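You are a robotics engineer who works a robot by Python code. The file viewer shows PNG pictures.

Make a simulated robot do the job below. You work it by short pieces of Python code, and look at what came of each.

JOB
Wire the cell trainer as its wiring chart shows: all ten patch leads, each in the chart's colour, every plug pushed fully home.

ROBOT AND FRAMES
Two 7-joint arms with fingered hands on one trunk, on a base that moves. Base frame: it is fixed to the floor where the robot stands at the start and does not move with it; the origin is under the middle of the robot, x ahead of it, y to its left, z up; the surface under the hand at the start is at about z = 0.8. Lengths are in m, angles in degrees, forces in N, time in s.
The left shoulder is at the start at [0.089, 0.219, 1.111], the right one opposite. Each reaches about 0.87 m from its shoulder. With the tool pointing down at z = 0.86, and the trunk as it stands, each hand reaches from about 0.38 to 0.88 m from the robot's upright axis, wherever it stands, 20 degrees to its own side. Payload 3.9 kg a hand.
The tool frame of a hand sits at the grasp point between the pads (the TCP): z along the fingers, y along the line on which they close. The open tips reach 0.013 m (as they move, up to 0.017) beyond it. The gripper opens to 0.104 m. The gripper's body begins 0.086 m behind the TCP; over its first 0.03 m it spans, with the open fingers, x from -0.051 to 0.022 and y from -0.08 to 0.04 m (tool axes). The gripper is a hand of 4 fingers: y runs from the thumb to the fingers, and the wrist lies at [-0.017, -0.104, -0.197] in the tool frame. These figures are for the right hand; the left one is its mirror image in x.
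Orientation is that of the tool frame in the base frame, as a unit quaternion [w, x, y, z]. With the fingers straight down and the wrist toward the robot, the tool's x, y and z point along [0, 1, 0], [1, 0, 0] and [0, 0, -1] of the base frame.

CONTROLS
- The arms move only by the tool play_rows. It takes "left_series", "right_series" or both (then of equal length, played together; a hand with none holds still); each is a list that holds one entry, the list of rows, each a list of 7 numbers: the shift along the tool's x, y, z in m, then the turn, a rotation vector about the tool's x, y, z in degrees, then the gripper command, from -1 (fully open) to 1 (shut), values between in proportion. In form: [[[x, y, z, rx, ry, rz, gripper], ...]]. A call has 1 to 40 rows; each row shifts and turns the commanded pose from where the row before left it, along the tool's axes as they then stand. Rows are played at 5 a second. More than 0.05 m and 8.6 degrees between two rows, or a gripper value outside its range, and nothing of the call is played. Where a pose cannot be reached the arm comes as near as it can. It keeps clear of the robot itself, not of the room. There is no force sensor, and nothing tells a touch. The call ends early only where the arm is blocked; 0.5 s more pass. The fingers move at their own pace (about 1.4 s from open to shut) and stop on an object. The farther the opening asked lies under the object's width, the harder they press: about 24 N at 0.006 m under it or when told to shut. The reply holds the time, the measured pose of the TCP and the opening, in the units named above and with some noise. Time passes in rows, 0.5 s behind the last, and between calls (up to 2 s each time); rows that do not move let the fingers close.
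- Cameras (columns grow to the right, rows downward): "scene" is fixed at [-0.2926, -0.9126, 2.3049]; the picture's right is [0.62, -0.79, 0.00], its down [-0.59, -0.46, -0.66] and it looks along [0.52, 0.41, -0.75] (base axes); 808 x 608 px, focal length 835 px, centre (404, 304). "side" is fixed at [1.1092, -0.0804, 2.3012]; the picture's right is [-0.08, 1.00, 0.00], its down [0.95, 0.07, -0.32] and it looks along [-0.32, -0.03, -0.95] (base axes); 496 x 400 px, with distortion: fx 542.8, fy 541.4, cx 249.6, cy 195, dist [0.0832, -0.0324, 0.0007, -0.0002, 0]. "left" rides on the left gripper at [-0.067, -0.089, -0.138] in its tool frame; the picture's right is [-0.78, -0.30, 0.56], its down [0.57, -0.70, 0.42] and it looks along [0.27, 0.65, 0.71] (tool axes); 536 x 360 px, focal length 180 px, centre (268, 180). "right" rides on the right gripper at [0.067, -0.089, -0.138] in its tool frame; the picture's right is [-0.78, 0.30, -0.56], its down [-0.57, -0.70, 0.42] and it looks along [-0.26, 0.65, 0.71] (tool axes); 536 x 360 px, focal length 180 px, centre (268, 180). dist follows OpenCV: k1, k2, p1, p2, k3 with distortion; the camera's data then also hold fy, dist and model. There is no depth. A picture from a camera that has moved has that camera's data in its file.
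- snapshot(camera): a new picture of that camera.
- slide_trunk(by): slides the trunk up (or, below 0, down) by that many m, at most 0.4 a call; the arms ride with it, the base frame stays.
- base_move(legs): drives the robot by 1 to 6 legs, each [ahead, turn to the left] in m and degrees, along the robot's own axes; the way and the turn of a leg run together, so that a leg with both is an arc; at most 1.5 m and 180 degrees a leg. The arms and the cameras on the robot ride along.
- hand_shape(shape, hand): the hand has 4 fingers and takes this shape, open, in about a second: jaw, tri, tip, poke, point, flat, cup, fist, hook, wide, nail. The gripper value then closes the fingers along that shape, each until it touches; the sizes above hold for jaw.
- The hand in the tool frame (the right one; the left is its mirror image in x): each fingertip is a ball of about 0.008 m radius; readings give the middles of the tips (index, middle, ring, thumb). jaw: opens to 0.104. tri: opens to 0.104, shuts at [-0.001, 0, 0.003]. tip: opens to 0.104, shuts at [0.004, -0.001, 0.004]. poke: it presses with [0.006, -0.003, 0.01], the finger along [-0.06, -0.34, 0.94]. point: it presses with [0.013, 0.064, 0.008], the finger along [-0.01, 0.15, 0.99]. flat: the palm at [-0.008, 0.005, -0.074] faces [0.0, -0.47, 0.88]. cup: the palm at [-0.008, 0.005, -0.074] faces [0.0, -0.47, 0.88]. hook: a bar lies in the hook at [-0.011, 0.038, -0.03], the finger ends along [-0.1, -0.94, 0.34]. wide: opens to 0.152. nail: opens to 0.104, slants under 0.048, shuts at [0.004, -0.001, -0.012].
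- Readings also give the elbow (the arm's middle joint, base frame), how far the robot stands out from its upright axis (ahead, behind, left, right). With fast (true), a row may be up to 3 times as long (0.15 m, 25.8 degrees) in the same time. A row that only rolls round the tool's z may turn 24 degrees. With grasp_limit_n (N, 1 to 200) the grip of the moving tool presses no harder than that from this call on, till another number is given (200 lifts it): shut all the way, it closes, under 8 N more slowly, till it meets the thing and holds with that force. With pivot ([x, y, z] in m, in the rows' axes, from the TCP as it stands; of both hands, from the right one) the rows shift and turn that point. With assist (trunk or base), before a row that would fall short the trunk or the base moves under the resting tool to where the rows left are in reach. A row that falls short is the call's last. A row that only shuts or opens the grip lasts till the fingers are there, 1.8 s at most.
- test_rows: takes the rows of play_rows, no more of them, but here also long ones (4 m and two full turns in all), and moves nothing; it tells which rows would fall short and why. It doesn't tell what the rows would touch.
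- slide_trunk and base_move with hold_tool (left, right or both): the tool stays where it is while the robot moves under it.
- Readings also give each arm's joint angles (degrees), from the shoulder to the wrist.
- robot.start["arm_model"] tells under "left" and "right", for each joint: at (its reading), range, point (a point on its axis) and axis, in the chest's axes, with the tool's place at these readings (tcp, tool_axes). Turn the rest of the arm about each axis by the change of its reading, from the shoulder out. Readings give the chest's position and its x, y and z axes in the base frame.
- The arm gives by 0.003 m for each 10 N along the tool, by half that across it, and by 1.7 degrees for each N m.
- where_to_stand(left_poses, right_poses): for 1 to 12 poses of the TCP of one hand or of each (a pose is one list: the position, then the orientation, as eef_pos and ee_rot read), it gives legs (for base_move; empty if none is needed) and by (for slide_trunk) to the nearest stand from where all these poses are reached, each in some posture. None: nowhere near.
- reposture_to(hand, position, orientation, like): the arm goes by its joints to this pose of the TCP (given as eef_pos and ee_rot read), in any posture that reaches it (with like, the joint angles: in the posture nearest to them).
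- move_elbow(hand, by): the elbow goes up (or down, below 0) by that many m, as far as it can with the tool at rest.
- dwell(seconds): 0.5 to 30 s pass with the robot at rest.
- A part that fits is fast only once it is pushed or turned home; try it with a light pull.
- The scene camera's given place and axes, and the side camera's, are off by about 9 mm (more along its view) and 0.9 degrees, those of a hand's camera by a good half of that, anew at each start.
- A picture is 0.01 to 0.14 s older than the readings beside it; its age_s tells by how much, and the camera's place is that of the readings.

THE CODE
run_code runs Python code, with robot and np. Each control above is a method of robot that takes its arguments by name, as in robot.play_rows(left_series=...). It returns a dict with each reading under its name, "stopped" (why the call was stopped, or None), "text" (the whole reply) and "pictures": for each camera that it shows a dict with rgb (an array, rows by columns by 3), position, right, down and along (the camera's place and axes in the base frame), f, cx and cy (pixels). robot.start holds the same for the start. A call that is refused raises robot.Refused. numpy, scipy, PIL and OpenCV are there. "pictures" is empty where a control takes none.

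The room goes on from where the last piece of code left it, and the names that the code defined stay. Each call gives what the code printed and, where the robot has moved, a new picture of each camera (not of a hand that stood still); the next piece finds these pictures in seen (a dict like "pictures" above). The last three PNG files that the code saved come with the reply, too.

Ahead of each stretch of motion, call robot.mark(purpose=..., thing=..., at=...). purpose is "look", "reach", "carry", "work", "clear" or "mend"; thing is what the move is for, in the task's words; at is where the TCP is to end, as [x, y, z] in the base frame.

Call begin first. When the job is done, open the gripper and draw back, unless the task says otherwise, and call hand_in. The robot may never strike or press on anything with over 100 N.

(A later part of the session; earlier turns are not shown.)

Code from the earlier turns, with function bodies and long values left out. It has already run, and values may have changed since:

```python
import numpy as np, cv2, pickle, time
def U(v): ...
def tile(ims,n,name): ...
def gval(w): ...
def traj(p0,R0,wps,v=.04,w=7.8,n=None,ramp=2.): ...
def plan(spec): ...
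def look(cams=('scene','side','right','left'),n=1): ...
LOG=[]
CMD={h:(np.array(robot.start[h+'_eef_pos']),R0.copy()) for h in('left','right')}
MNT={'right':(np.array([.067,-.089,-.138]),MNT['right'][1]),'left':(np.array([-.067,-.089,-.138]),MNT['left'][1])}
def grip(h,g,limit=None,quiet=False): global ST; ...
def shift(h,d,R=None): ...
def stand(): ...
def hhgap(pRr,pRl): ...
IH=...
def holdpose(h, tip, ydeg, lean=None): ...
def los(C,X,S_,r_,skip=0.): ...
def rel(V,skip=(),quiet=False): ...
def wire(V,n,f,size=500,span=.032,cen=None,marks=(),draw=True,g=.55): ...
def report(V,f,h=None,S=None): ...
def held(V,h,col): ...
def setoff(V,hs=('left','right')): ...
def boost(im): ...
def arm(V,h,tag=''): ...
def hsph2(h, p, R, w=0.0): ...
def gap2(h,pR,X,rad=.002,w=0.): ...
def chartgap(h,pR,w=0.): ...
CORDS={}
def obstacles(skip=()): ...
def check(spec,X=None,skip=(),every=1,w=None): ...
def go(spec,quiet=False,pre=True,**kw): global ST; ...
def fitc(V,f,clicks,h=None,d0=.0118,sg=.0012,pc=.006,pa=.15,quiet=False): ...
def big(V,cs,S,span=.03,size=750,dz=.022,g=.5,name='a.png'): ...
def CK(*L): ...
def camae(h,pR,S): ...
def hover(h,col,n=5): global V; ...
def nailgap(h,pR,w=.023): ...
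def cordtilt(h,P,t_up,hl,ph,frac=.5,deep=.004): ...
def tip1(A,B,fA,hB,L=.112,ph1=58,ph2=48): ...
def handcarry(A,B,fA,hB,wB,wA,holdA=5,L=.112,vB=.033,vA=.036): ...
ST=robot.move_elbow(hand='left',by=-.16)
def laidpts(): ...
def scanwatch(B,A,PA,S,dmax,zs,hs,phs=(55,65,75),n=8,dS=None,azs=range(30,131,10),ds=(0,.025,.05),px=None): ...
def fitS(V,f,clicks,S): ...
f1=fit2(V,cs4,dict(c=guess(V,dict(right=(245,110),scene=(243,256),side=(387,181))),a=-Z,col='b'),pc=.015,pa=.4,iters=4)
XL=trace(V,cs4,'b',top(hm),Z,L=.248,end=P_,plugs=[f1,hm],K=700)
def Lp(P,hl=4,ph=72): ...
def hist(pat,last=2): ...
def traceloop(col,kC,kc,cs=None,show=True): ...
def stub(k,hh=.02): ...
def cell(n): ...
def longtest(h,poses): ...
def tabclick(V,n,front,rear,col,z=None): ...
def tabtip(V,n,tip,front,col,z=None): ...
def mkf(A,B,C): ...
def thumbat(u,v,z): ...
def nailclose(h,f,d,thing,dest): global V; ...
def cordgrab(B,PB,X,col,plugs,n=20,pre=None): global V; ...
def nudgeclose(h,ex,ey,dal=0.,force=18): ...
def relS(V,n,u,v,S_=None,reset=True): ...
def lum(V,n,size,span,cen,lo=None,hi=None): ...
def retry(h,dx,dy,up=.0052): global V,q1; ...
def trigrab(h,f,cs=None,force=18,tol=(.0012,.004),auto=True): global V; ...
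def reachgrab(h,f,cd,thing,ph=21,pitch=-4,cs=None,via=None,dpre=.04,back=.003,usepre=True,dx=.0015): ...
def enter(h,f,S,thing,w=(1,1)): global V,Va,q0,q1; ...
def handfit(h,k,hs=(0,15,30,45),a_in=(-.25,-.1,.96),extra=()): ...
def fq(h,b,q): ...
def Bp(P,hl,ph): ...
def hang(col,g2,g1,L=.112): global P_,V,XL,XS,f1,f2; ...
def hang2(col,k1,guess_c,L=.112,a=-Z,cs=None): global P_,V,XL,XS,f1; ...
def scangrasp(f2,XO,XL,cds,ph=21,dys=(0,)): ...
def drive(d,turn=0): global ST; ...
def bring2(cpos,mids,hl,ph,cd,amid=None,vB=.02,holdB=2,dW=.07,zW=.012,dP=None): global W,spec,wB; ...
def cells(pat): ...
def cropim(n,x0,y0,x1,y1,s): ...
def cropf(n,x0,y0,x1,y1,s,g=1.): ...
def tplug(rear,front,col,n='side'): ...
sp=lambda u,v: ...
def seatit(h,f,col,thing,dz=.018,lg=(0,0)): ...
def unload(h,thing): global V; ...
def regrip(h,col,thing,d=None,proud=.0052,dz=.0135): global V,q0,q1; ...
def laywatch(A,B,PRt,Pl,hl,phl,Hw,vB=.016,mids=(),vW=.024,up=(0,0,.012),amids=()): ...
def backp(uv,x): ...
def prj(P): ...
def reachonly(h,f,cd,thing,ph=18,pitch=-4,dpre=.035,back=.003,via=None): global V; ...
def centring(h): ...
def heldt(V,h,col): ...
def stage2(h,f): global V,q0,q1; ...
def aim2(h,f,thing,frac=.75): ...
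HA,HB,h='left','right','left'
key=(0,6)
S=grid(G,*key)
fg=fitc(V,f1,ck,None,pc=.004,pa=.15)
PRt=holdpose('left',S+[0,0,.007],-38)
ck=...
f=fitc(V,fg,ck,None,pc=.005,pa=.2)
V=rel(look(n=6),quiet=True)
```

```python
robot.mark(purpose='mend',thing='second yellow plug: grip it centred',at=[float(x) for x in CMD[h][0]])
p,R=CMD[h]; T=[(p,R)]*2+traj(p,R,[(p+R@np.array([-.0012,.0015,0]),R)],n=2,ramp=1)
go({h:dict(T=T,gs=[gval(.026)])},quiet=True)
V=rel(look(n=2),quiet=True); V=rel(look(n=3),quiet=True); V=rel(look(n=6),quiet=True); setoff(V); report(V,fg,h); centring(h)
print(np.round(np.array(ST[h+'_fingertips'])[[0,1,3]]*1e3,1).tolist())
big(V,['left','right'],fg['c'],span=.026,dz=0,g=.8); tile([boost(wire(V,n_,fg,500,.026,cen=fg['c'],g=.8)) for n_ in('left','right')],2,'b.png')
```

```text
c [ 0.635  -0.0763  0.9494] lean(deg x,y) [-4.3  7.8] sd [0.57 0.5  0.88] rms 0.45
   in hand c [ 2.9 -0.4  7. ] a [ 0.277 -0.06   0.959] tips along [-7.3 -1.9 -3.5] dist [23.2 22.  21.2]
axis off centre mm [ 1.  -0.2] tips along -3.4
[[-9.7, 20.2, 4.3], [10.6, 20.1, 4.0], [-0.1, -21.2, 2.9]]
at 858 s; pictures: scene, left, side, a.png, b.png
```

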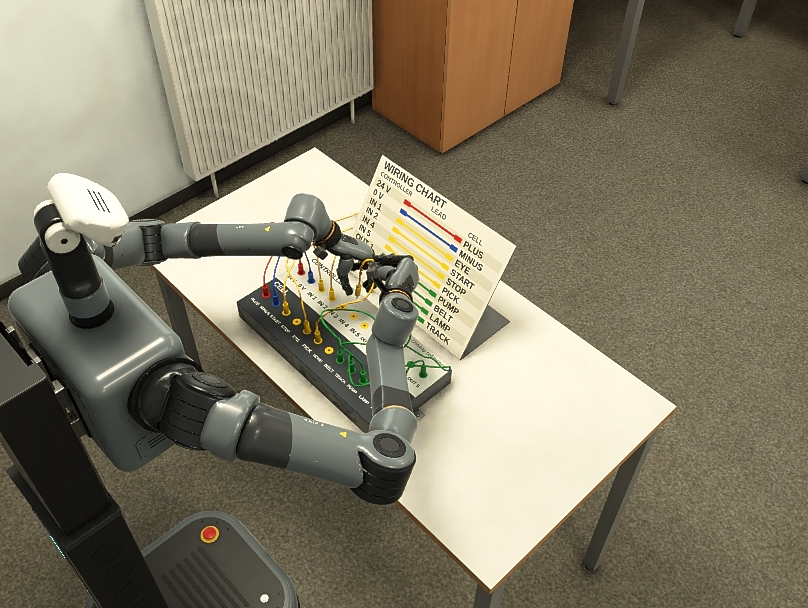

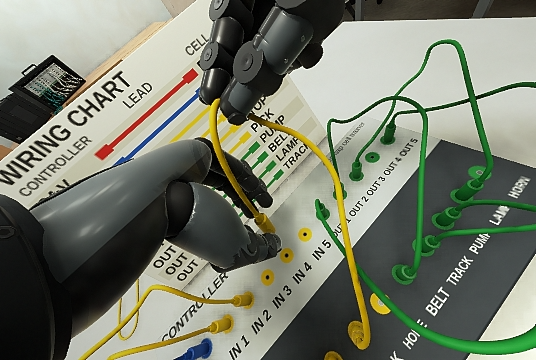

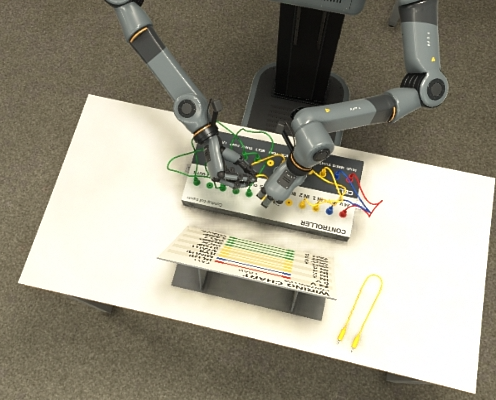

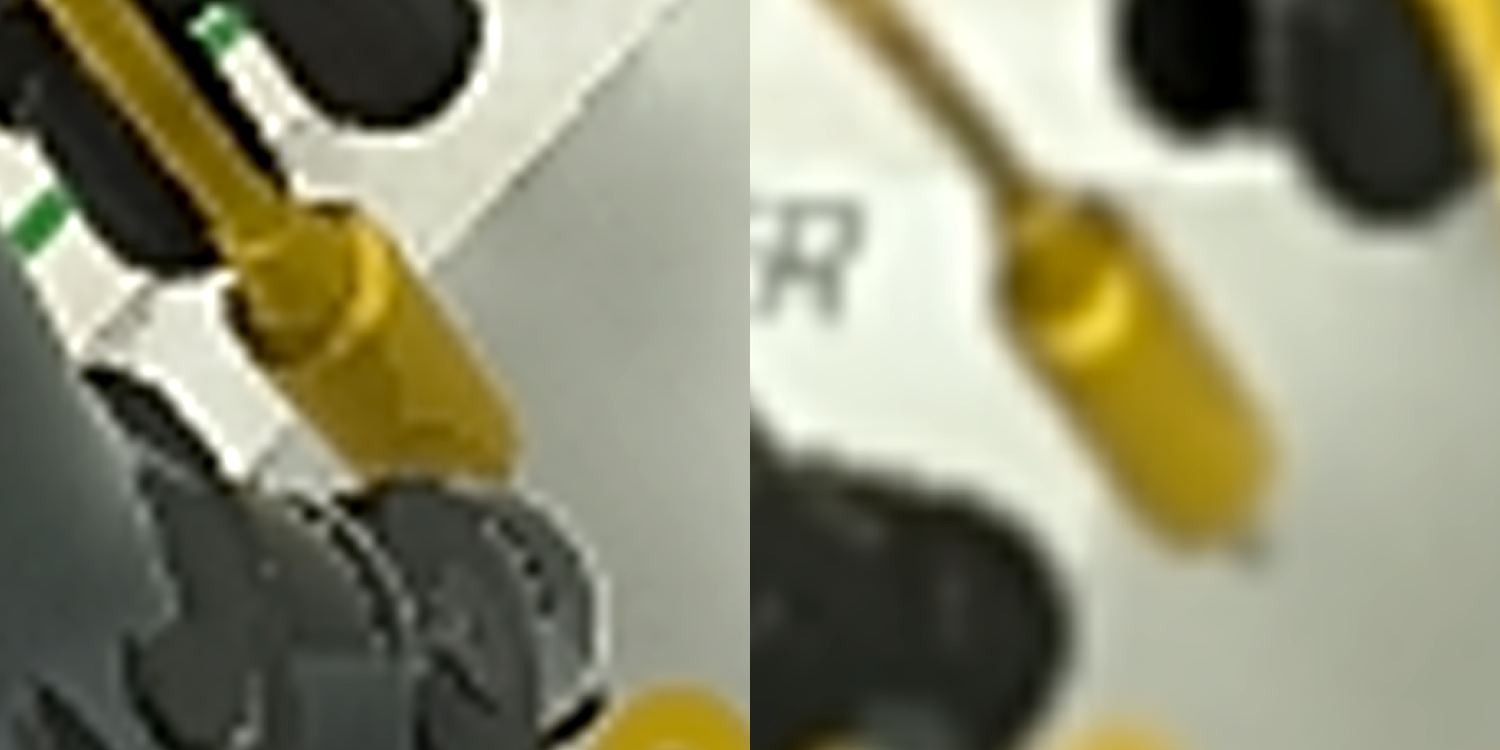

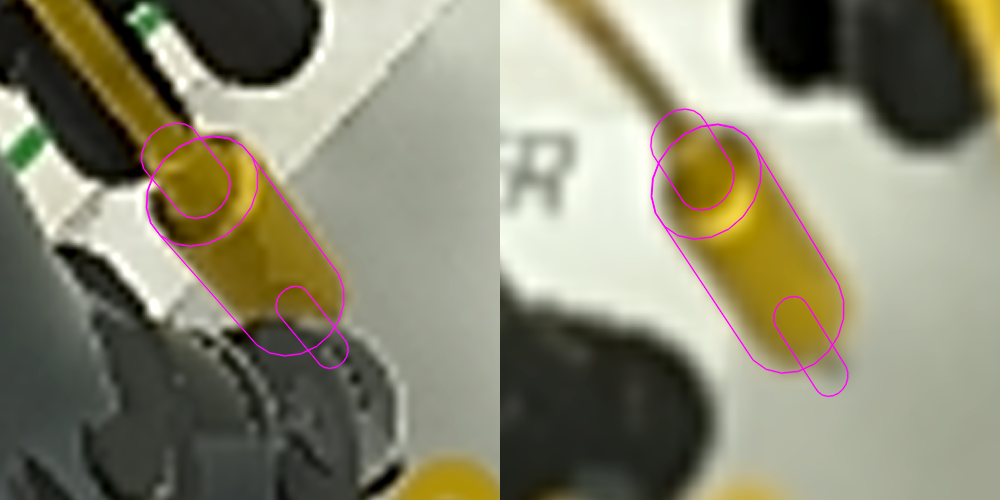

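```python
grip(h,1,18,quiet=True); print('closed',np.round(np.array(ST[h+'_fingertips'])[[0,1,3]]*1e3,1).tolist())
V=rel(look(n=1),quiet=True); V=rel(look(n=6),quiet=True); setoff(V); big(V,['left','right'],fg['c'],span=.026,dz=0,g=.8)
```

```text
closed [[-8.1, 11.2, 4.5], [10.1, 8.5, 3.5], [-0.4, -9.6, 2.3]]
at 860 s; pictures: scene, left, side, a.png
```

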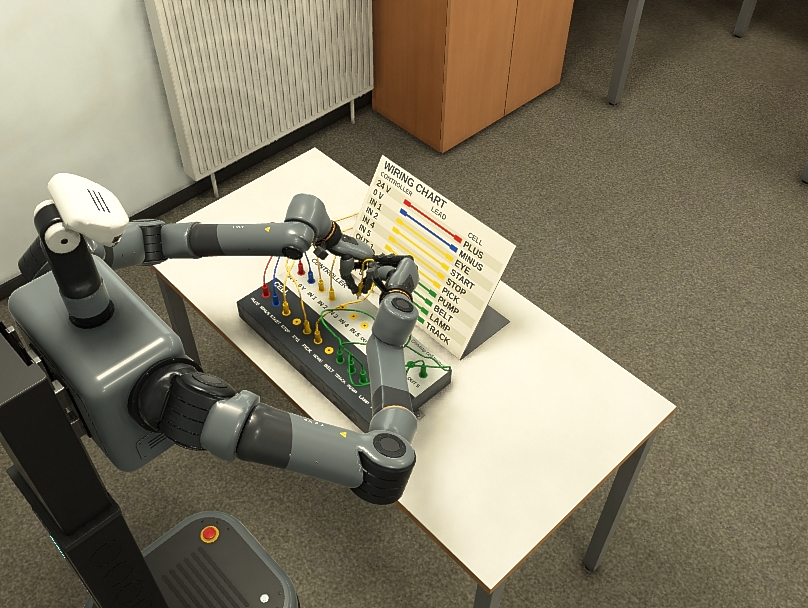

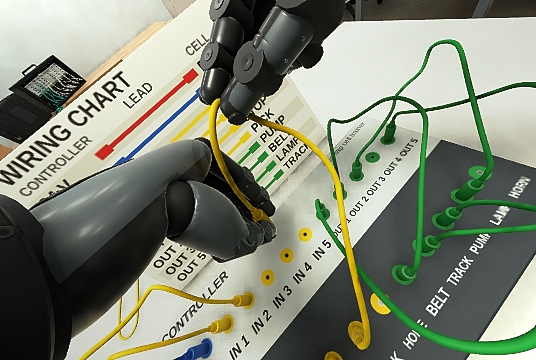

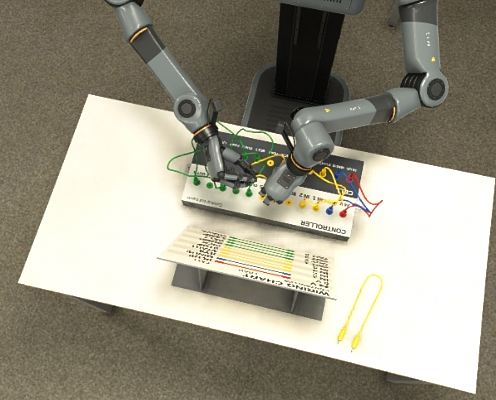

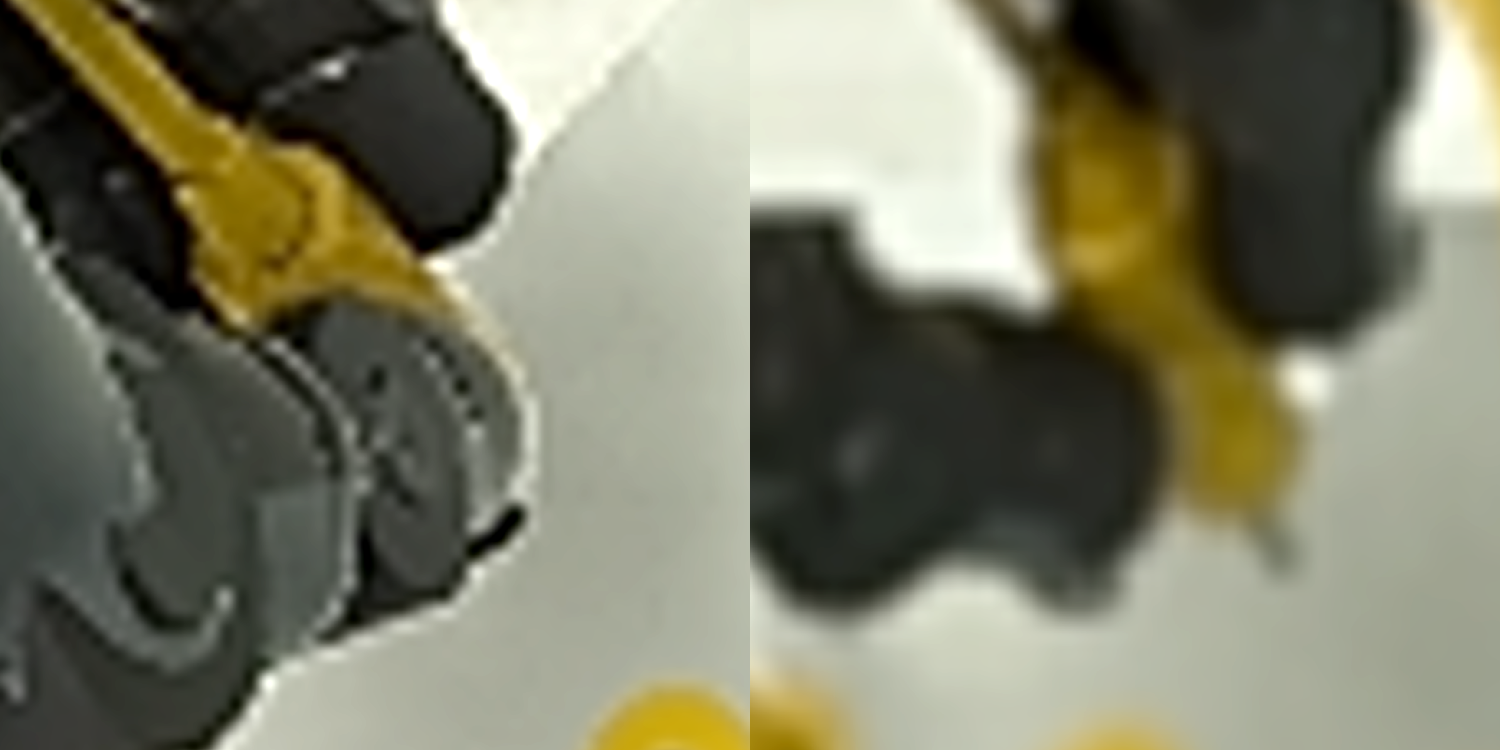

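```python
ck=CK(('left','ring',205,275,.6),('left','ring',250,305,.6),('left','ring',312,250,.5),('left','ring',330,200,.4),('left','ring',305,158,.6),('left','top',205,160,.6),('left','edge',420,258,.5),
      ('right','ring',1055,205,.6),('right','ring',1100,258,.5),('right','ring',1180,165,.8),('right','fring',1232,520,.6),('right','fring',1292,445,.6),('right','tip',1282,558,.6))
f=fitc(V,fg,ck,h,pc=.005,pa=.2); report(V,f,h)
PRt=holdpose('left',S+[0,0,.007],-38); print(camae('left',PRt,S))
Cc=laidpts(); rc=np.r_[np.full(len(Cc)-len(obstacles(())),.002),np.full(len(obstacles(())),.006)]; aa,ra=hsph2('left',*PRt,.004)
out=[]
for x in(.69,.705,.72,.735):
  for y in(-.19,-.21,-.23,-.25):
    for z in(.95,.97,.99):
      for hl in(0,10,20,30):
        for ph in(65,75,85):
            H=Bp([x,y,z],hl,ph); C=H[0]+H[1]@MNT['right'][0]; yy=(H[1]@MNT['right'][1]).T@(S-C); uv=yy[:2]/yy[2]*180+[268,180]
            if uv[1]>330 or chartgap('right',H,.022)<22: continue
            b,rb=hsph2('right',*H,.022); l=min(los(C,S+[0,0,.004],b[:-2],rb[:-2])[0],los(C,S+[0,0,.004],aa,ra)[0])
            if l<.004 or gap2('right',H,Cc,.002,.022)[0]<8: continue
            ls=[los(C,S+[0,0,dz],Cc,rc)[0] for dz in(0,.012,.025,.045)]; a_,e_=camae('right',H,S)
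            out.append((-min(min(ls[:3]),.008)*3000+e_*.5+yy[2]*40,[x,y,z],hl,ph,round(a_),round(e_),ls,l,uv.round().tolist(),round(yy[2],3),chartgap('right',H,.022),H))
out.sort(key=lambda t:t[0])
for o in out[:12]: print(*o[1:-1],fq('right',stand(),o[-1]))
print(CORDS['8-7'][::3].round(3).tolist())
```

```text
residuals [('l', 'ring', [0.2]), ('l', 'ring', [0.8]), ('l', 'ring', [-0.3]), ('l', 'ring', [-0.2]), ('l', 'ring', [-0.0]), ('l', 'top', [0.0, 0.0]), ('l', 'edge', [-0.1]), ('r', 'ring', [-1.5]), ('r', 'ring', [0.1]), ('r', 'ring', [0.9]), ('r', 'fring', [-0.0]), ('r', 'fring', [-0.2]), ('r', 'tip', [0.0, 0.4])]
c [ 0.6378 -0.0788  0.9503] lean(deg x,y) [-11.9   5.3] sd [0.78 0.77 0.87] rms 0.80
   in hand c [1.9 3.2 6.1] a [ 0.173 -0.151  0.973] tips along [-4.5 -1.9 -2.2] dist [12.1  9.9 13.4]
(np.float64(162.45832726382392), np.float64(54.674532155696184))
[0.705, -0.21, 0.97] 30 85 -77 35 [0.008, 0.008, 0.012, 0.015] 0.007 [267.0, 284.0] 0.293 22.9   -
[0.705, -0.19, 0.97] 30 85 -76 37 [0.009, 0.009, 0.013, 0.016] 0.009 [272.0, 290.0] 0.275 25.4   -
[0.72, -0.19, 0.99] 30 85 -73 40 [0.01, 0.011, 0.015, 0.018] 0.013 [276.0, 305.0] 0.278 22.4   -
[0.705, -0.21, 0.99] 30 85 -77 38 [0.008, 0.009, 0.013, 0.013] 0.007 [276.0, 289.0] 0.3 32.8   -
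[0.705, -0.19, 0.99] 30 85 -76 40 [0.008, 0.01, 0.014, 0.014] 0.01 [281.0, 296.0] 0.282 35.3   -
[0.705, -0.19, 0.97] 30 75 -77 42 [0.008, 0.01, 0.013, 0.013] 0.011 [254.0, 284.0] 0.28 30.8   -
[0.72, -0.23, 0.99] 30 75 -76 40 [0.009, 0.01, 0.014, 0.015] 0.013 [246.0, 284.0] 0.319 22.8   -
[0.735, -0.19, 0.99] 20 75 -76 45 [0.009, 0.012, 0.014, 0.017] 0.01 [250.0, 326.0] 0.259 24.3   -
[0.72, -0.21, 0.99] 30 75 -75 42 [0.009, 0.011, 0.015, 0.017] 0.012 [251.0, 291.0] 0.302 25.3   -
[0.72, -0.19, 0.99] 30 75 -74 44 [0.01, 0.012, 0.015, 0.018] 0.011 [256.0, 298.0] 0.285 27.8   -
[0.72, -0.21, 0.99] 20 85 -80 39 [0.007, 0.008, 0.011, 0.009] 0.013 [269.0, 315.0] 0.275 28.8   -
[0.72, -0.21, 0.97] 30 65 -76 44 [0.008, 0.011, 0.014, 0.016] 0.011 [225.0, 278.0] 0.292 22.4   -
[[0.517, -0.121, 0.888], [0.521, -0.129, 0.91], [0.528, -0.147, 0.925], [0.535, -0.167, 0.935], [0.542, -0.19, 0.939], [0.549, -0.212, 0.946], [0.555, -0.233, 0.956], [0.565, -0.246, 0.972], [0.585, -0.242, 0.983], [0.604, -0.23, 0.975], [0.624, -0.223, 0.964], [0.636, -0.205, 0.968], [0.628, -0.187, 0.956], [0.619, -0.178, 0.936], [0.615, -0.175, 0.913], [0.616, -0.174, 0.889]]
at 860 s; pictures: none, as the robot has not moved
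```

```python
n_=0
for o in out:
    if o[2]>20: continue
    m=fq('right',stand(),o[-1])
    if m.strip()!='-':
        print(*o[1:-1],m); n_+=1
        if n_>=12: break
```

```text
[0.72, -0.19, 0.99] 20 65 -80 50 [0.008, 0.011, 0.013, 0.016] 0.007 [236.0, 308.0] 0.269 44.2  37
[0.72, -0.19, 0.97] 20 65 -80 48 [0.007, 0.008, 0.01, 0.015] 0.008 [228.0, 303.0] 0.258 34.3  29
[0.72, -0.21, 0.99] 20 65 -81 48 [0.006, 0.007, 0.009, 0.015] 0.009 [228.0, 300.0] 0.283 41.7  30
[0.72, -0.19, 0.99] 10 65 -85 52 [0.006, 0.009, 0.011, 0.014] 0.006 [236.0, 326.0] 0.25 53.6  50
[0.72, -0.23, 0.95] 10 75 -86 37 [0.003, 0.004, 0.005, -0.001] 0.014 [221.0, 313.0] 0.256 23.1  27
[0.72, -0.21, 0.95] 10 75 -85 40 [0.003, 0.005, 0.003, -0.0] 0.013 [229.0, 318.0] 0.242 25.6  36
[0.735, -0.21, 0.97] 10 65 -82 47 [0.004, 0.005, 0.007, 0.013] 0.009 [212.0, 328.0] 0.243 28.3  45
[0.72, -0.25, 0.97] 10 75 -86 38 [0.003, 0.004, 0.003, 0.0] 0.014 [224.0, 313.0] 0.279 31.2  29
[0.735, -0.25, 0.97] 10 65 -83 42 [0.004, 0.004, 0.003, 0.004] 0.011 [196.0, 315.0] 0.268 23.3  34
[0.735, -0.23, 0.97] 10 65 -83 44 [0.005, 0.004, 0.003, 0.008] 0.01 [204.0, 321.0] 0.255 25.8  41
[0.705, -0.23, 0.95] 10 85 -88 33 [0.001, 0.001, 0.005, 0.005] 0.016 [246.0, 309.0] 0.263 29.7  19
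[0.735, -0.25, 0.99] 10 65 -83 44 [0.003, 0.003, 0.003, 0.009] 0.01 [205.0, 319.0] 0.278 33.2  40
at 860 s; pictures: none, as the robot has not moved
```

```python
IH['left']=(np.array([.0019,.0022,.0066]),U([.13,-.12,.98]))
PRt=holdpose(h,S+[0,0,.008],-37); Hw=Bp([.722,-.224,.963],13,72); print(fq('right',stand(),Hw),camae('right',Hw,S))
spec=laywatch(HA,HB,PRt,[.603,-.152,.998],-8,54,Hw,vB=.010,mids=[Bp([.64,-.195,1.04],0,60),Bp([.70,-.218,1.018],8,67)],up=(0,.002,.016))
check(spec,every=2); pp=plan(spec); print([round(float(np.linalg.norm(b[0]-(a[0]+a[1]@(IH[h][0]-IH[h][1]*.022)))),3) for a,b in zip(pp[HA][0],pp[HB][0])],min(hhgap(b,a)[0] for a,b in zip(pp[HA][0],pp[HB][0])))
print([gap2('left',a,XL[:20],.002,.004)[0] for a in pp[HA][0]])
```

```text
26 (np.float64(-83.85118007254891), np.float64(40.63944596025164))
 0 hh   26 | r [ 0.645 -0.128  1.055] floor 172.8 chart 172 plugs 141.3 laid (65.3, (30, 268)) | l [ 0.634 -0.078  0.956] floor 88.4 chart 143 plugs 70.5 laid (37.1, (9, 317))
 2 hh   24 | r [ 0.634 -0.134  1.04 ] floor 160.6 chart 174 plugs 127.4 laid (49.8, (31, 267)) | l [ 0.632 -0.082  0.947] floor 79.8 chart 141 plugs 61.1 laid (30.6, (9, 318))
 4 hh   25 | r [ 0.622 -0.141  1.024] floor 146.7 chart 176 plugs 112.0 laid (32.5, (31, 267)) | l [ 0.629 -0.086  0.936] floor 70.0 chart 138 plugs 50.3 laid (23.9, (9, 319))
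 6 hh   27 | r [ 0.609 -0.148  1.007] floor 132.9 chart 179 plugs 97.5 laid (18.5, (31, 267)) | l [ 0.627 -0.09   0.926] floor 60.3 chart 136 plugs 39.7 laid (19.1, (9, 320))
 8 hh   26 | r [ 0.603 -0.151  0.999] floor 126.0 chart 180 plugs 89.5 laid (14.2, (31, 267)) | l [ 0.624 -0.094  0.916] floor 50.6 chart 134 plugs 29.5 laid (15.0, (10, 320))
10 hh   25 | r [ 0.603 -0.151  0.999] floor 126.0 chart 177 plugs 89.5 laid (14.2, (31, 267)) | l [ 0.623 -0.096  0.911] floor 45.7 chart 133 plugs 24.5 laid (13.5, (10, 320))
12 hh   30 | r [ 0.602 -0.154  1.001] floor 128.4 chart 179 plugs 91.5 laid (16.6, (31, 267)) | l [ 0.623 -0.096  0.91 ] floor 44.7 chart 133 plugs 23.8 laid (13.7, (10, 320))
14 hh   57 | r [ 0.599 -0.173  1.019] floor 146.0 chart 188 plugs 109.0 laid (23.9, (30, 260)) | l [ 0.623 -0.097  0.903] floor 37.7 chart 129 plugs 19.2 laid (13.8, (11, 321))
16 hh   86 | r [ 0.639 -0.194  1.041] floor 163.4 chart 156 plugs 137.3 laid (56.3, (29, 260)) | l [ 0.623 -0.097  0.896] floor 30.7 chart 126 plugs 15.5 laid (13.9, (7, 313))
18 hh   99 | r [ 0.688 -0.214  1.027] floor 149.6 chart 99 plugs 138.3 laid (56.0, (0, 267)) | l [ 0.623 -0.098  0.895] floor 29.7 chart 125 plugs 15.1 laid (13.9, (7, 313))
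20 hh  106 | r [ 0.715 -0.222  0.993] floor 121.2 chart 51 plugs 120.4 laid (49.1, (2, 266)) | l [ 0.623 -0.098  0.895] floor 29.7 chart 125 plugs 15.1 laid (13.9, (7, 313))
22 hh  103 | r [ 0.722 -0.224  0.964] floor 97.1 chart 27 plugs 102.8 laid (47.9, (2, 266)) | l [ 0.623 -0.098  0.895] floor 29.7 chart 125 plugs 15.1 laid (13.9, (7, 313))
23 rows: every row is in reach
[0.097, 0.096, 0.094, 0.092, 0.091, 0.09, 0.09, 0.09, 0.092, 0.093, 0.094, 0.094, 0.098, 0.112, 0.129, 0.146, 0.162, 0.169, 0.175, 0.177, 0.173, 0.168, 0.166] 0.024
[42.5, 40.3, 37.7, 35.1, 32.5, 29.6, 27.1, 25.1, 23.4, 22.5, 22.0, 22.0, 22.0, 22.1, 22.5, 22.4, 22.3, 22.3, 22.3, 22.3, 22.3, 22.3, 22.3]
at 860 s; pictures: scene, side
```

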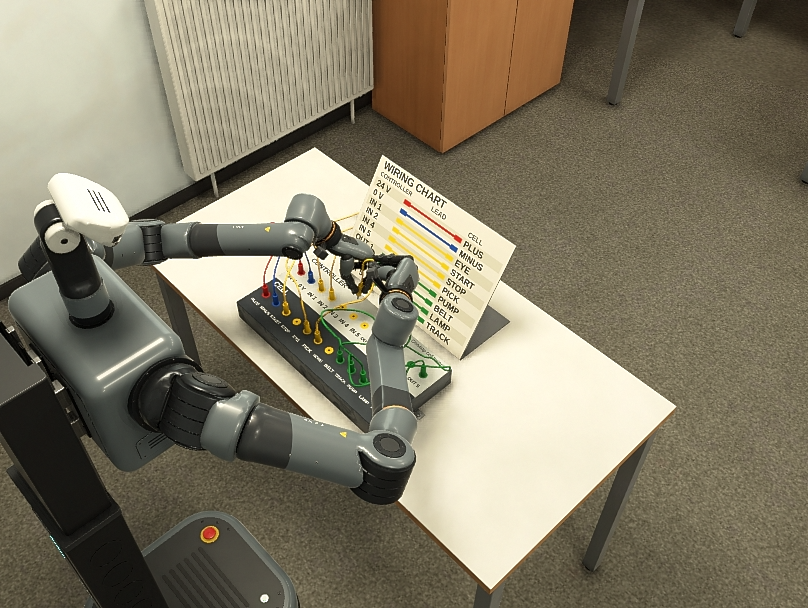

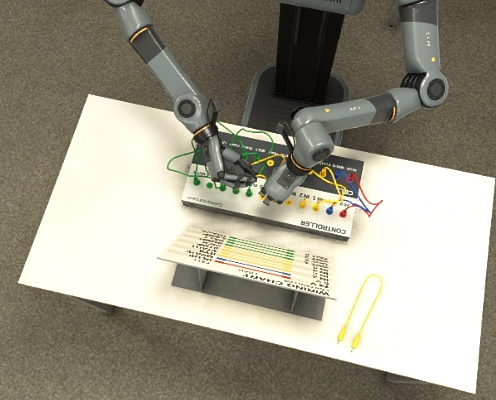

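```python
robot.mark(purpose='carry',thing='yellow plug over IN 5',at=[float(x) for x in PRt[0]])
go(spec); hover(h,'y'); V=rel(look(n=8),skip=[key],quiet=True); V=rel(look(n=8),skip=[key]); arm(V,h); setoff(V); big(V,['left','right'],S,span=.027,dz=.02,g=.8)
tile([boost(wire(V,n_,held(V,h,'y'),375,.027,cen=S+[0,0,.02],g=.5,marks=[S])) for n_ in('left','right')],2,'b.png')
```

```text
23 rows, clock 865.0
  right [ 0.722  -0.2196  0.9661] err [0.1 4.1 2.1] w 0.0248 q [65, 28, -119, 18, 41, 72, 138]
  left [ 0.6228 -0.0995  0.8976] err [-0.2 -1.9  2.8] w 0.0052 q [35, 32, -51, 102, 29, -56, 38]
right no sockets
left n 4 dt [ 1.15  0.75 -1.17] dr [ 0.02 -0.01  0.  ] sd [0.19 0.19 0.2 ] max px 0.11
right no sockets
 left true [ 0.6224 -0.0983  0.8964] minus cmd mm [-0.57 -0.73  1.62] deg [-0.07  0.06  0.04] tips [[-8.0, 10.0, 3.6], [11.5, 8.7, 2.3], [-0.4, -8.6, 1.7]]
right no sockets
left n 4 dt [ 1.15  0.75 -1.17] dr [ 0.02 -0.01  0.01] sd [0.19 0.19 0.2 ] max px 0.11
right no sockets
 left true [ 0.6224 -0.0983  0.8964] minus cmd mm [-0.57 -0.73  1.62] deg [-0.07  0.06  0.04] tips [[-8.0, 10.0, 3.6], [11.5, 8.7, 2.3], [-0.4, -8.6, 1.7]]
at 865 s; pictures: scene, right, left, side, a.png, b.png
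```

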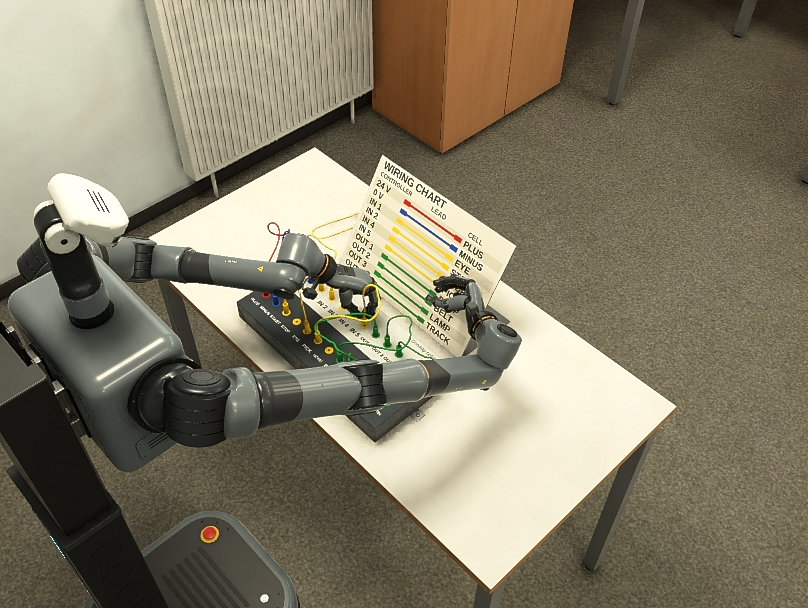

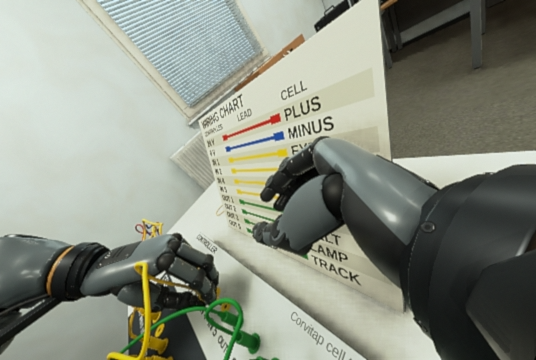

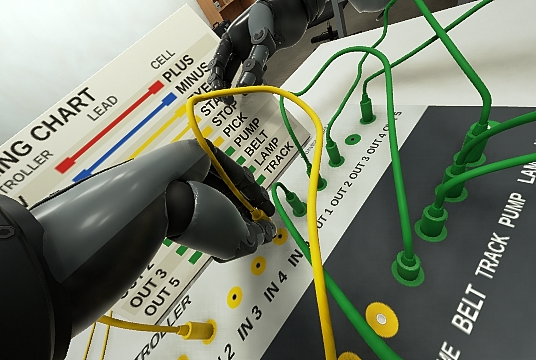

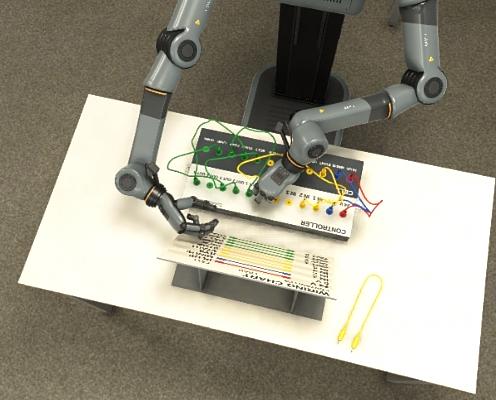

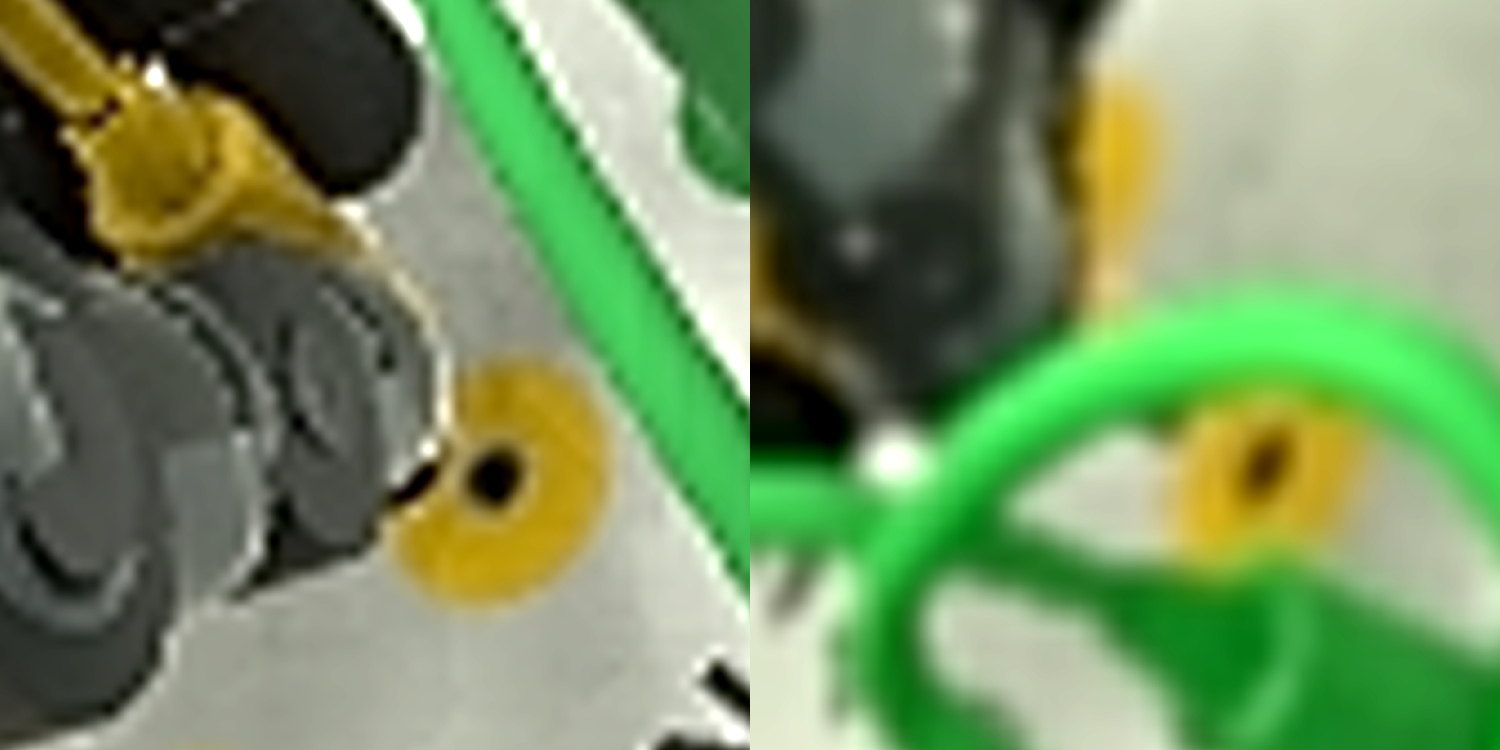

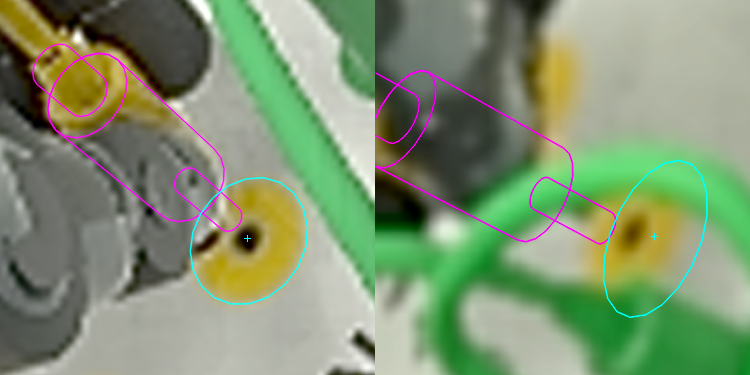

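```python
relS(V,'right',1265,465)
ck=CK(('left','ring',108,220,.5),('left','ring',150,243,.4),('left','ring',215,200,.4),('left','ring',242,145,.4),('left','ring',218,105,.6),('left','top',98,102,.7),('left','edge',300,165,.6),('left','edge',362,235,.6),
      ('right','tip',1165,425,1.),('right','fring',1125,305,1.2))
f=fitc(V,held(V,h,'y'),ck,h,pc=.003,pa=.12); report(V,f,h,S)
tile([boost(wire(V,n_,f,750,.027,cen=S+[0,0,.02],g=.7,marks=[S])) for n_ in('left','right')],2,'b.png')
tile([boost(wire(V,n_,None,750,.014,cen=S+[0,0,.012],g=g_,draw=False)) for n_,g_ in(('left',.7),('right',1.))],2,'a.png')
```

```text
right turned by deg 0.58
  residuals [('l', 'ring', [-0.0]), ('l', 'ring', [0.1]), ('l', 'ring', [-0.1]), ('l', 'ring', [0.2]), ('l', 'ring', [-0.0]), ('l', 'top', [0.4, 0.3]), ('l', 'edge', [0.2]), ('l', 'edge', [-0.1]), ('r', 'tip', [-0.2, 0.2]), ('r', 'fring', [1.0])]
c [ 0.6261 -0.0998  0.8906] lean(deg x,y) [-0.2  1.8] sd [1.13 1.05 1.09] rms 0.37
   tip-socket mm [-0.99 -0.01 10.45]
   in hand c [1.8 3.2 6. ] a [ 0.157 -0.136  0.978] tips along [-4.8 -2.8 -2.9] dist [11.2 11.4 12.4]
at 865 s; pictures: b.png, a.png
```

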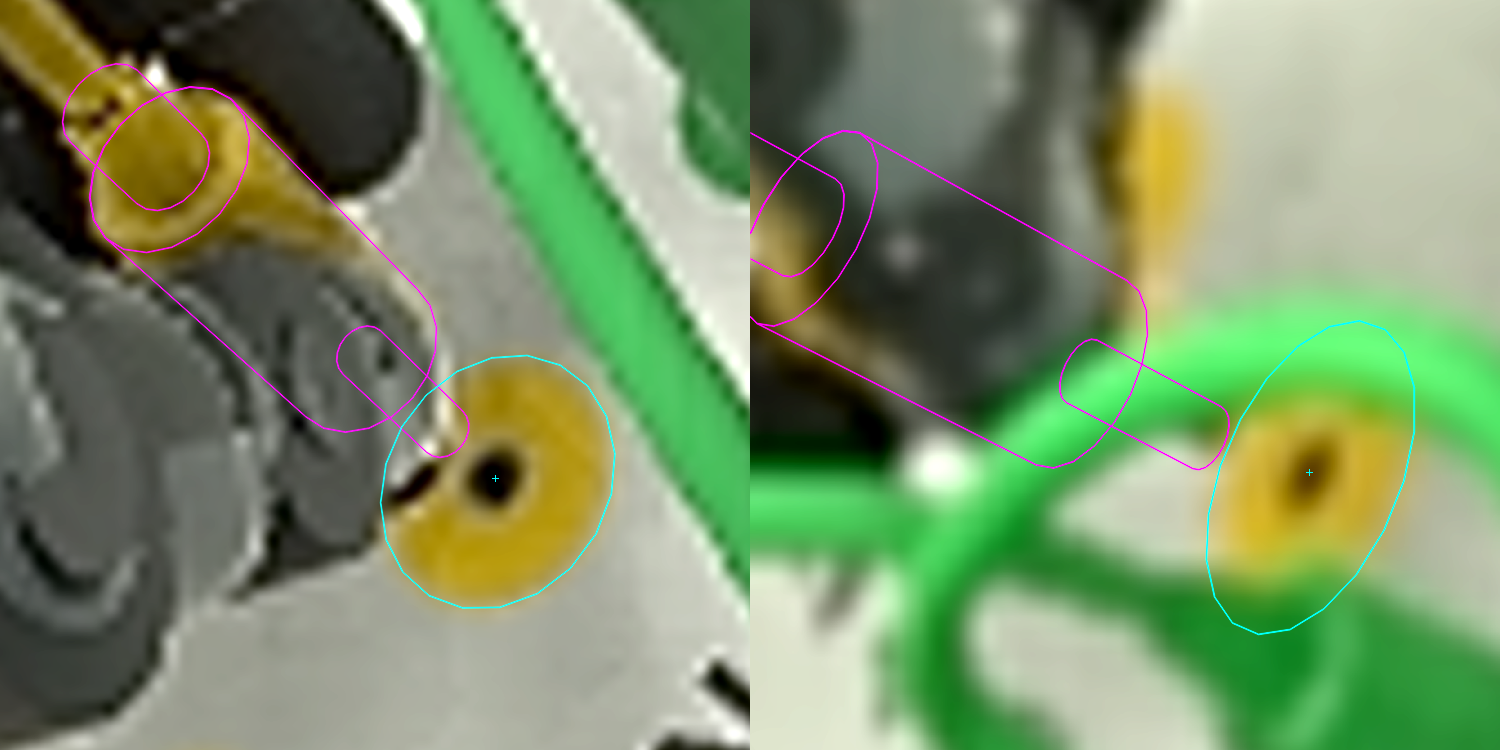

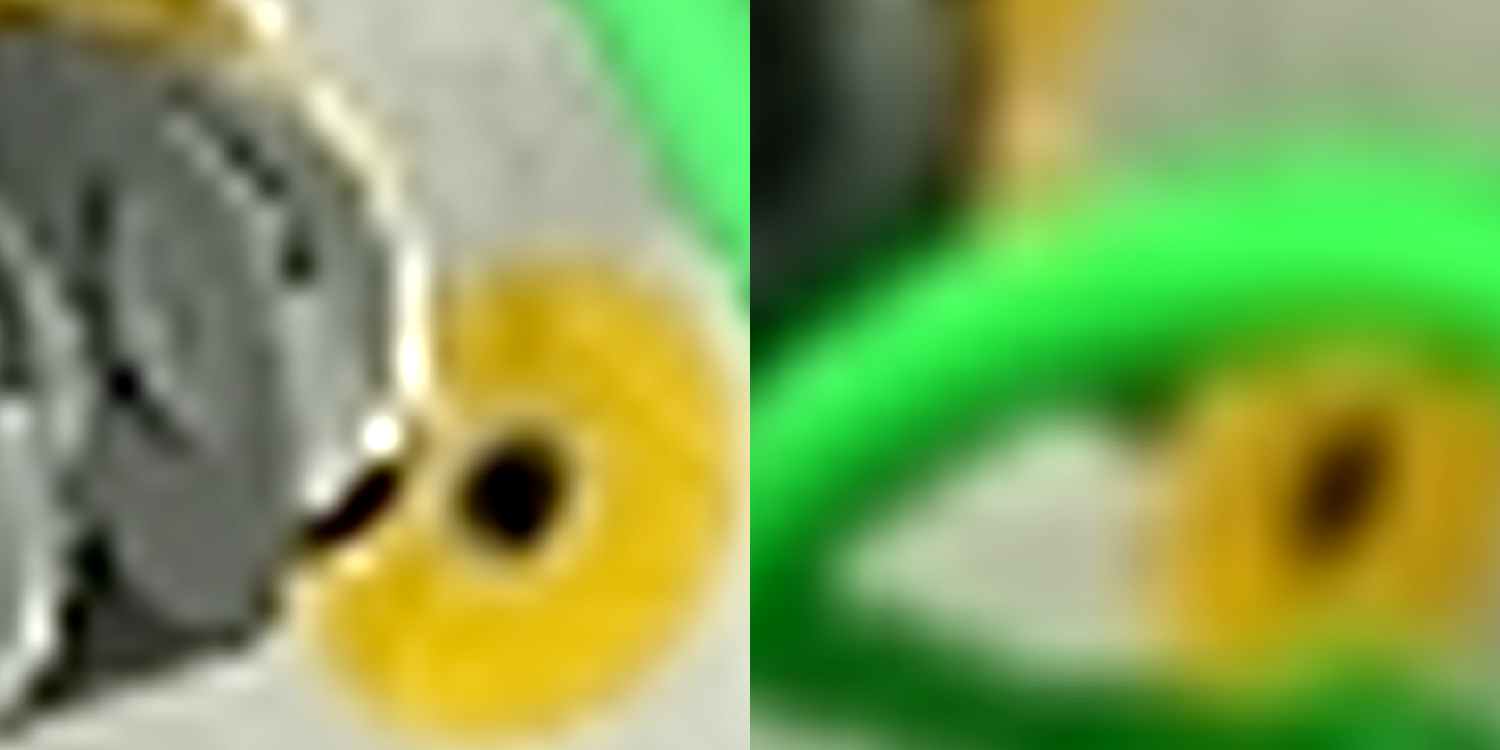

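```python
d=S+[0,0,.0035]-f['tip']; robot.mark(purpose='work',thing='yellow plug into IN 5',at=[float(x) for x in CMD[h][0]+d-[0,0,.017]])
go({h:dict(wps=[shift(h,d)],v=.003,ramp=1)},quiet=True); hover(h,'y',n=8); big(V,['left','right'],S,span=.027,dz=.02,g=.8); g=heldt(V,h,'y'); print(((g['tip']-S)*1e3).round(1))
```

```text
right no sockets
left n 3 dt [ 0.4   1.16 -1.  ] dr [0.   0.   0.03] sd [0.23 0.26 0.21] max px 0.07
right no sockets
 left true [ 0.6252 -0.0975  0.8883] minus cmd mm [1.27 0.07 0.47] deg [-0.03  0.19 -0.01] tips [[-8.0, 10.0, 3.6], [11.5, 8.7, 2.3], [-0.8, -8.9, 2.3]]
[1.8 0.8 2.3]
at 866 s; pictures: scene, left, side, b.png, a.png
```

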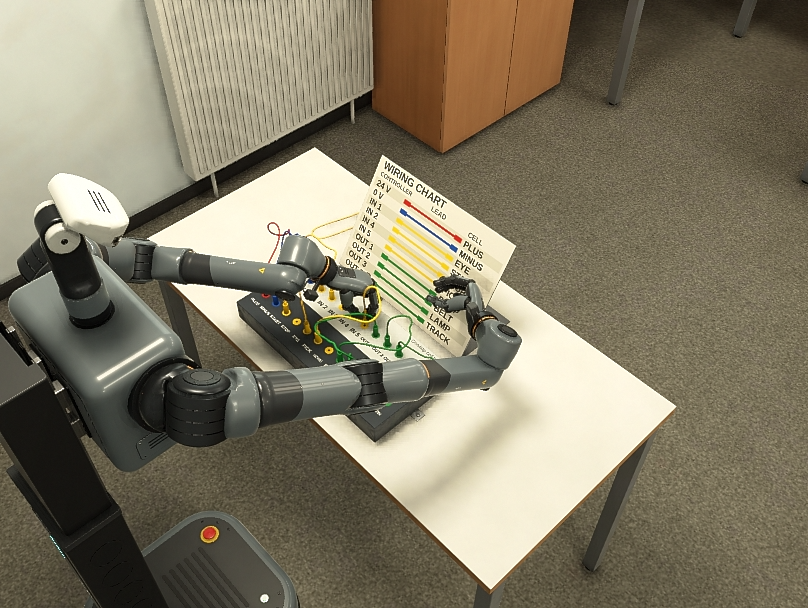

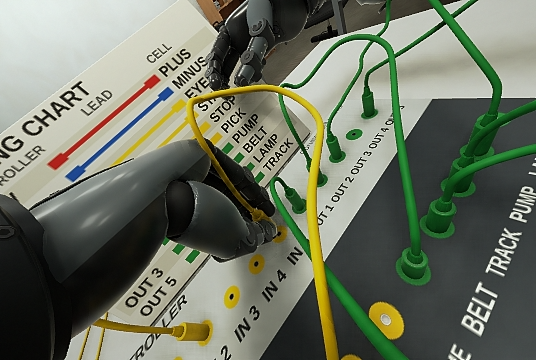

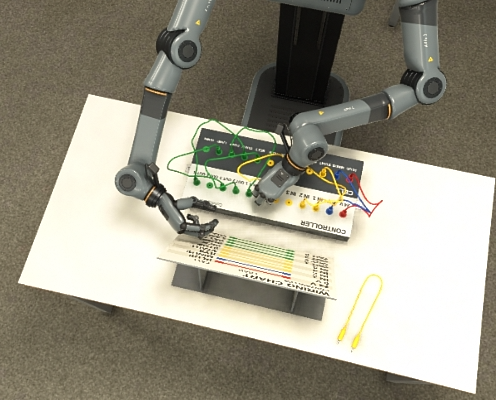

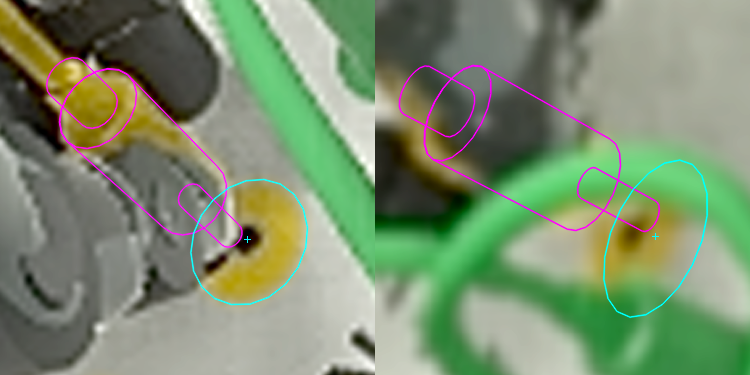

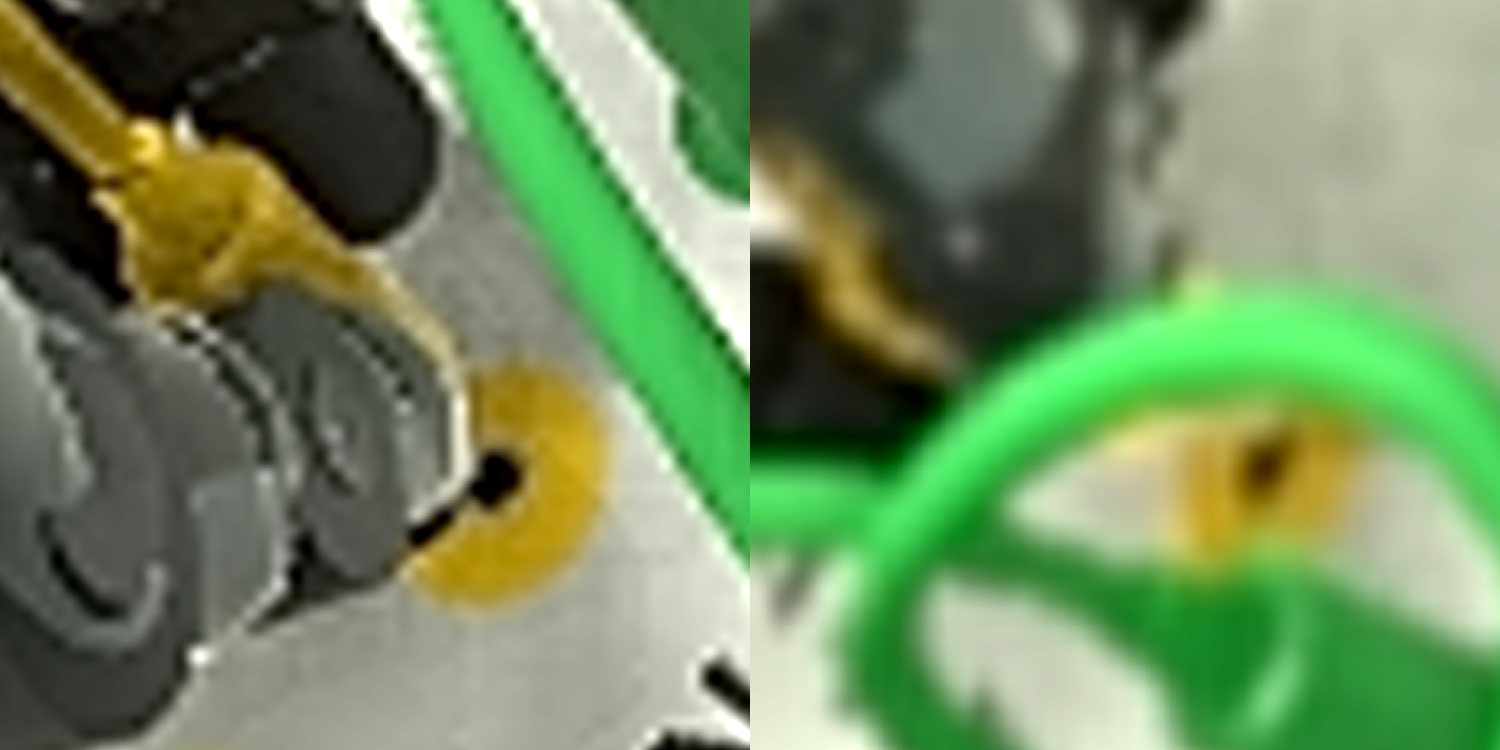

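```python
go({h:dict(wps=[shift(h,[-.0021,-.0008,0])],n=2)},quiet=True)
V=rel(look(n=8),skip=[key],quiet=True); arm(V,h); g=heldt(V,h,'y'); e=g['tip']-S; print((e*1e3).round(1))
big(V,['left','right'],S,span=.027,dz=.02,g=.8,name='b.png')
if np.linalg.norm(e[:2]+[.0003,0])<.0009: lg=stage2(h,f)
```

```text
right no sockets
 left true [ 0.6226 -0.0987  0.888 ] minus cmd mm [ 0.67 -0.31  0.12] deg [-0.06  0.03 -0.01] tips [[-8.0, 10.0, 3.6], [11.5, 8.7, 2.3], [-0.8, -8.9, 2.3]]
[-0.8 -0.4  2. ]
left to go [ 0.8  0.4 -2. ] lean [-0.2  1.8]
right no sockets
lag [0.3 0.6 1.8] tip-socket [ 0.4  0.6 -2.2] [[-8.0, 10.0, 3.6], [11.4, 8.2, 3.2], [-0.9, -10.1, 2.2]]
at 868 s; pictures: scene, left, side, b.png, a.png
```

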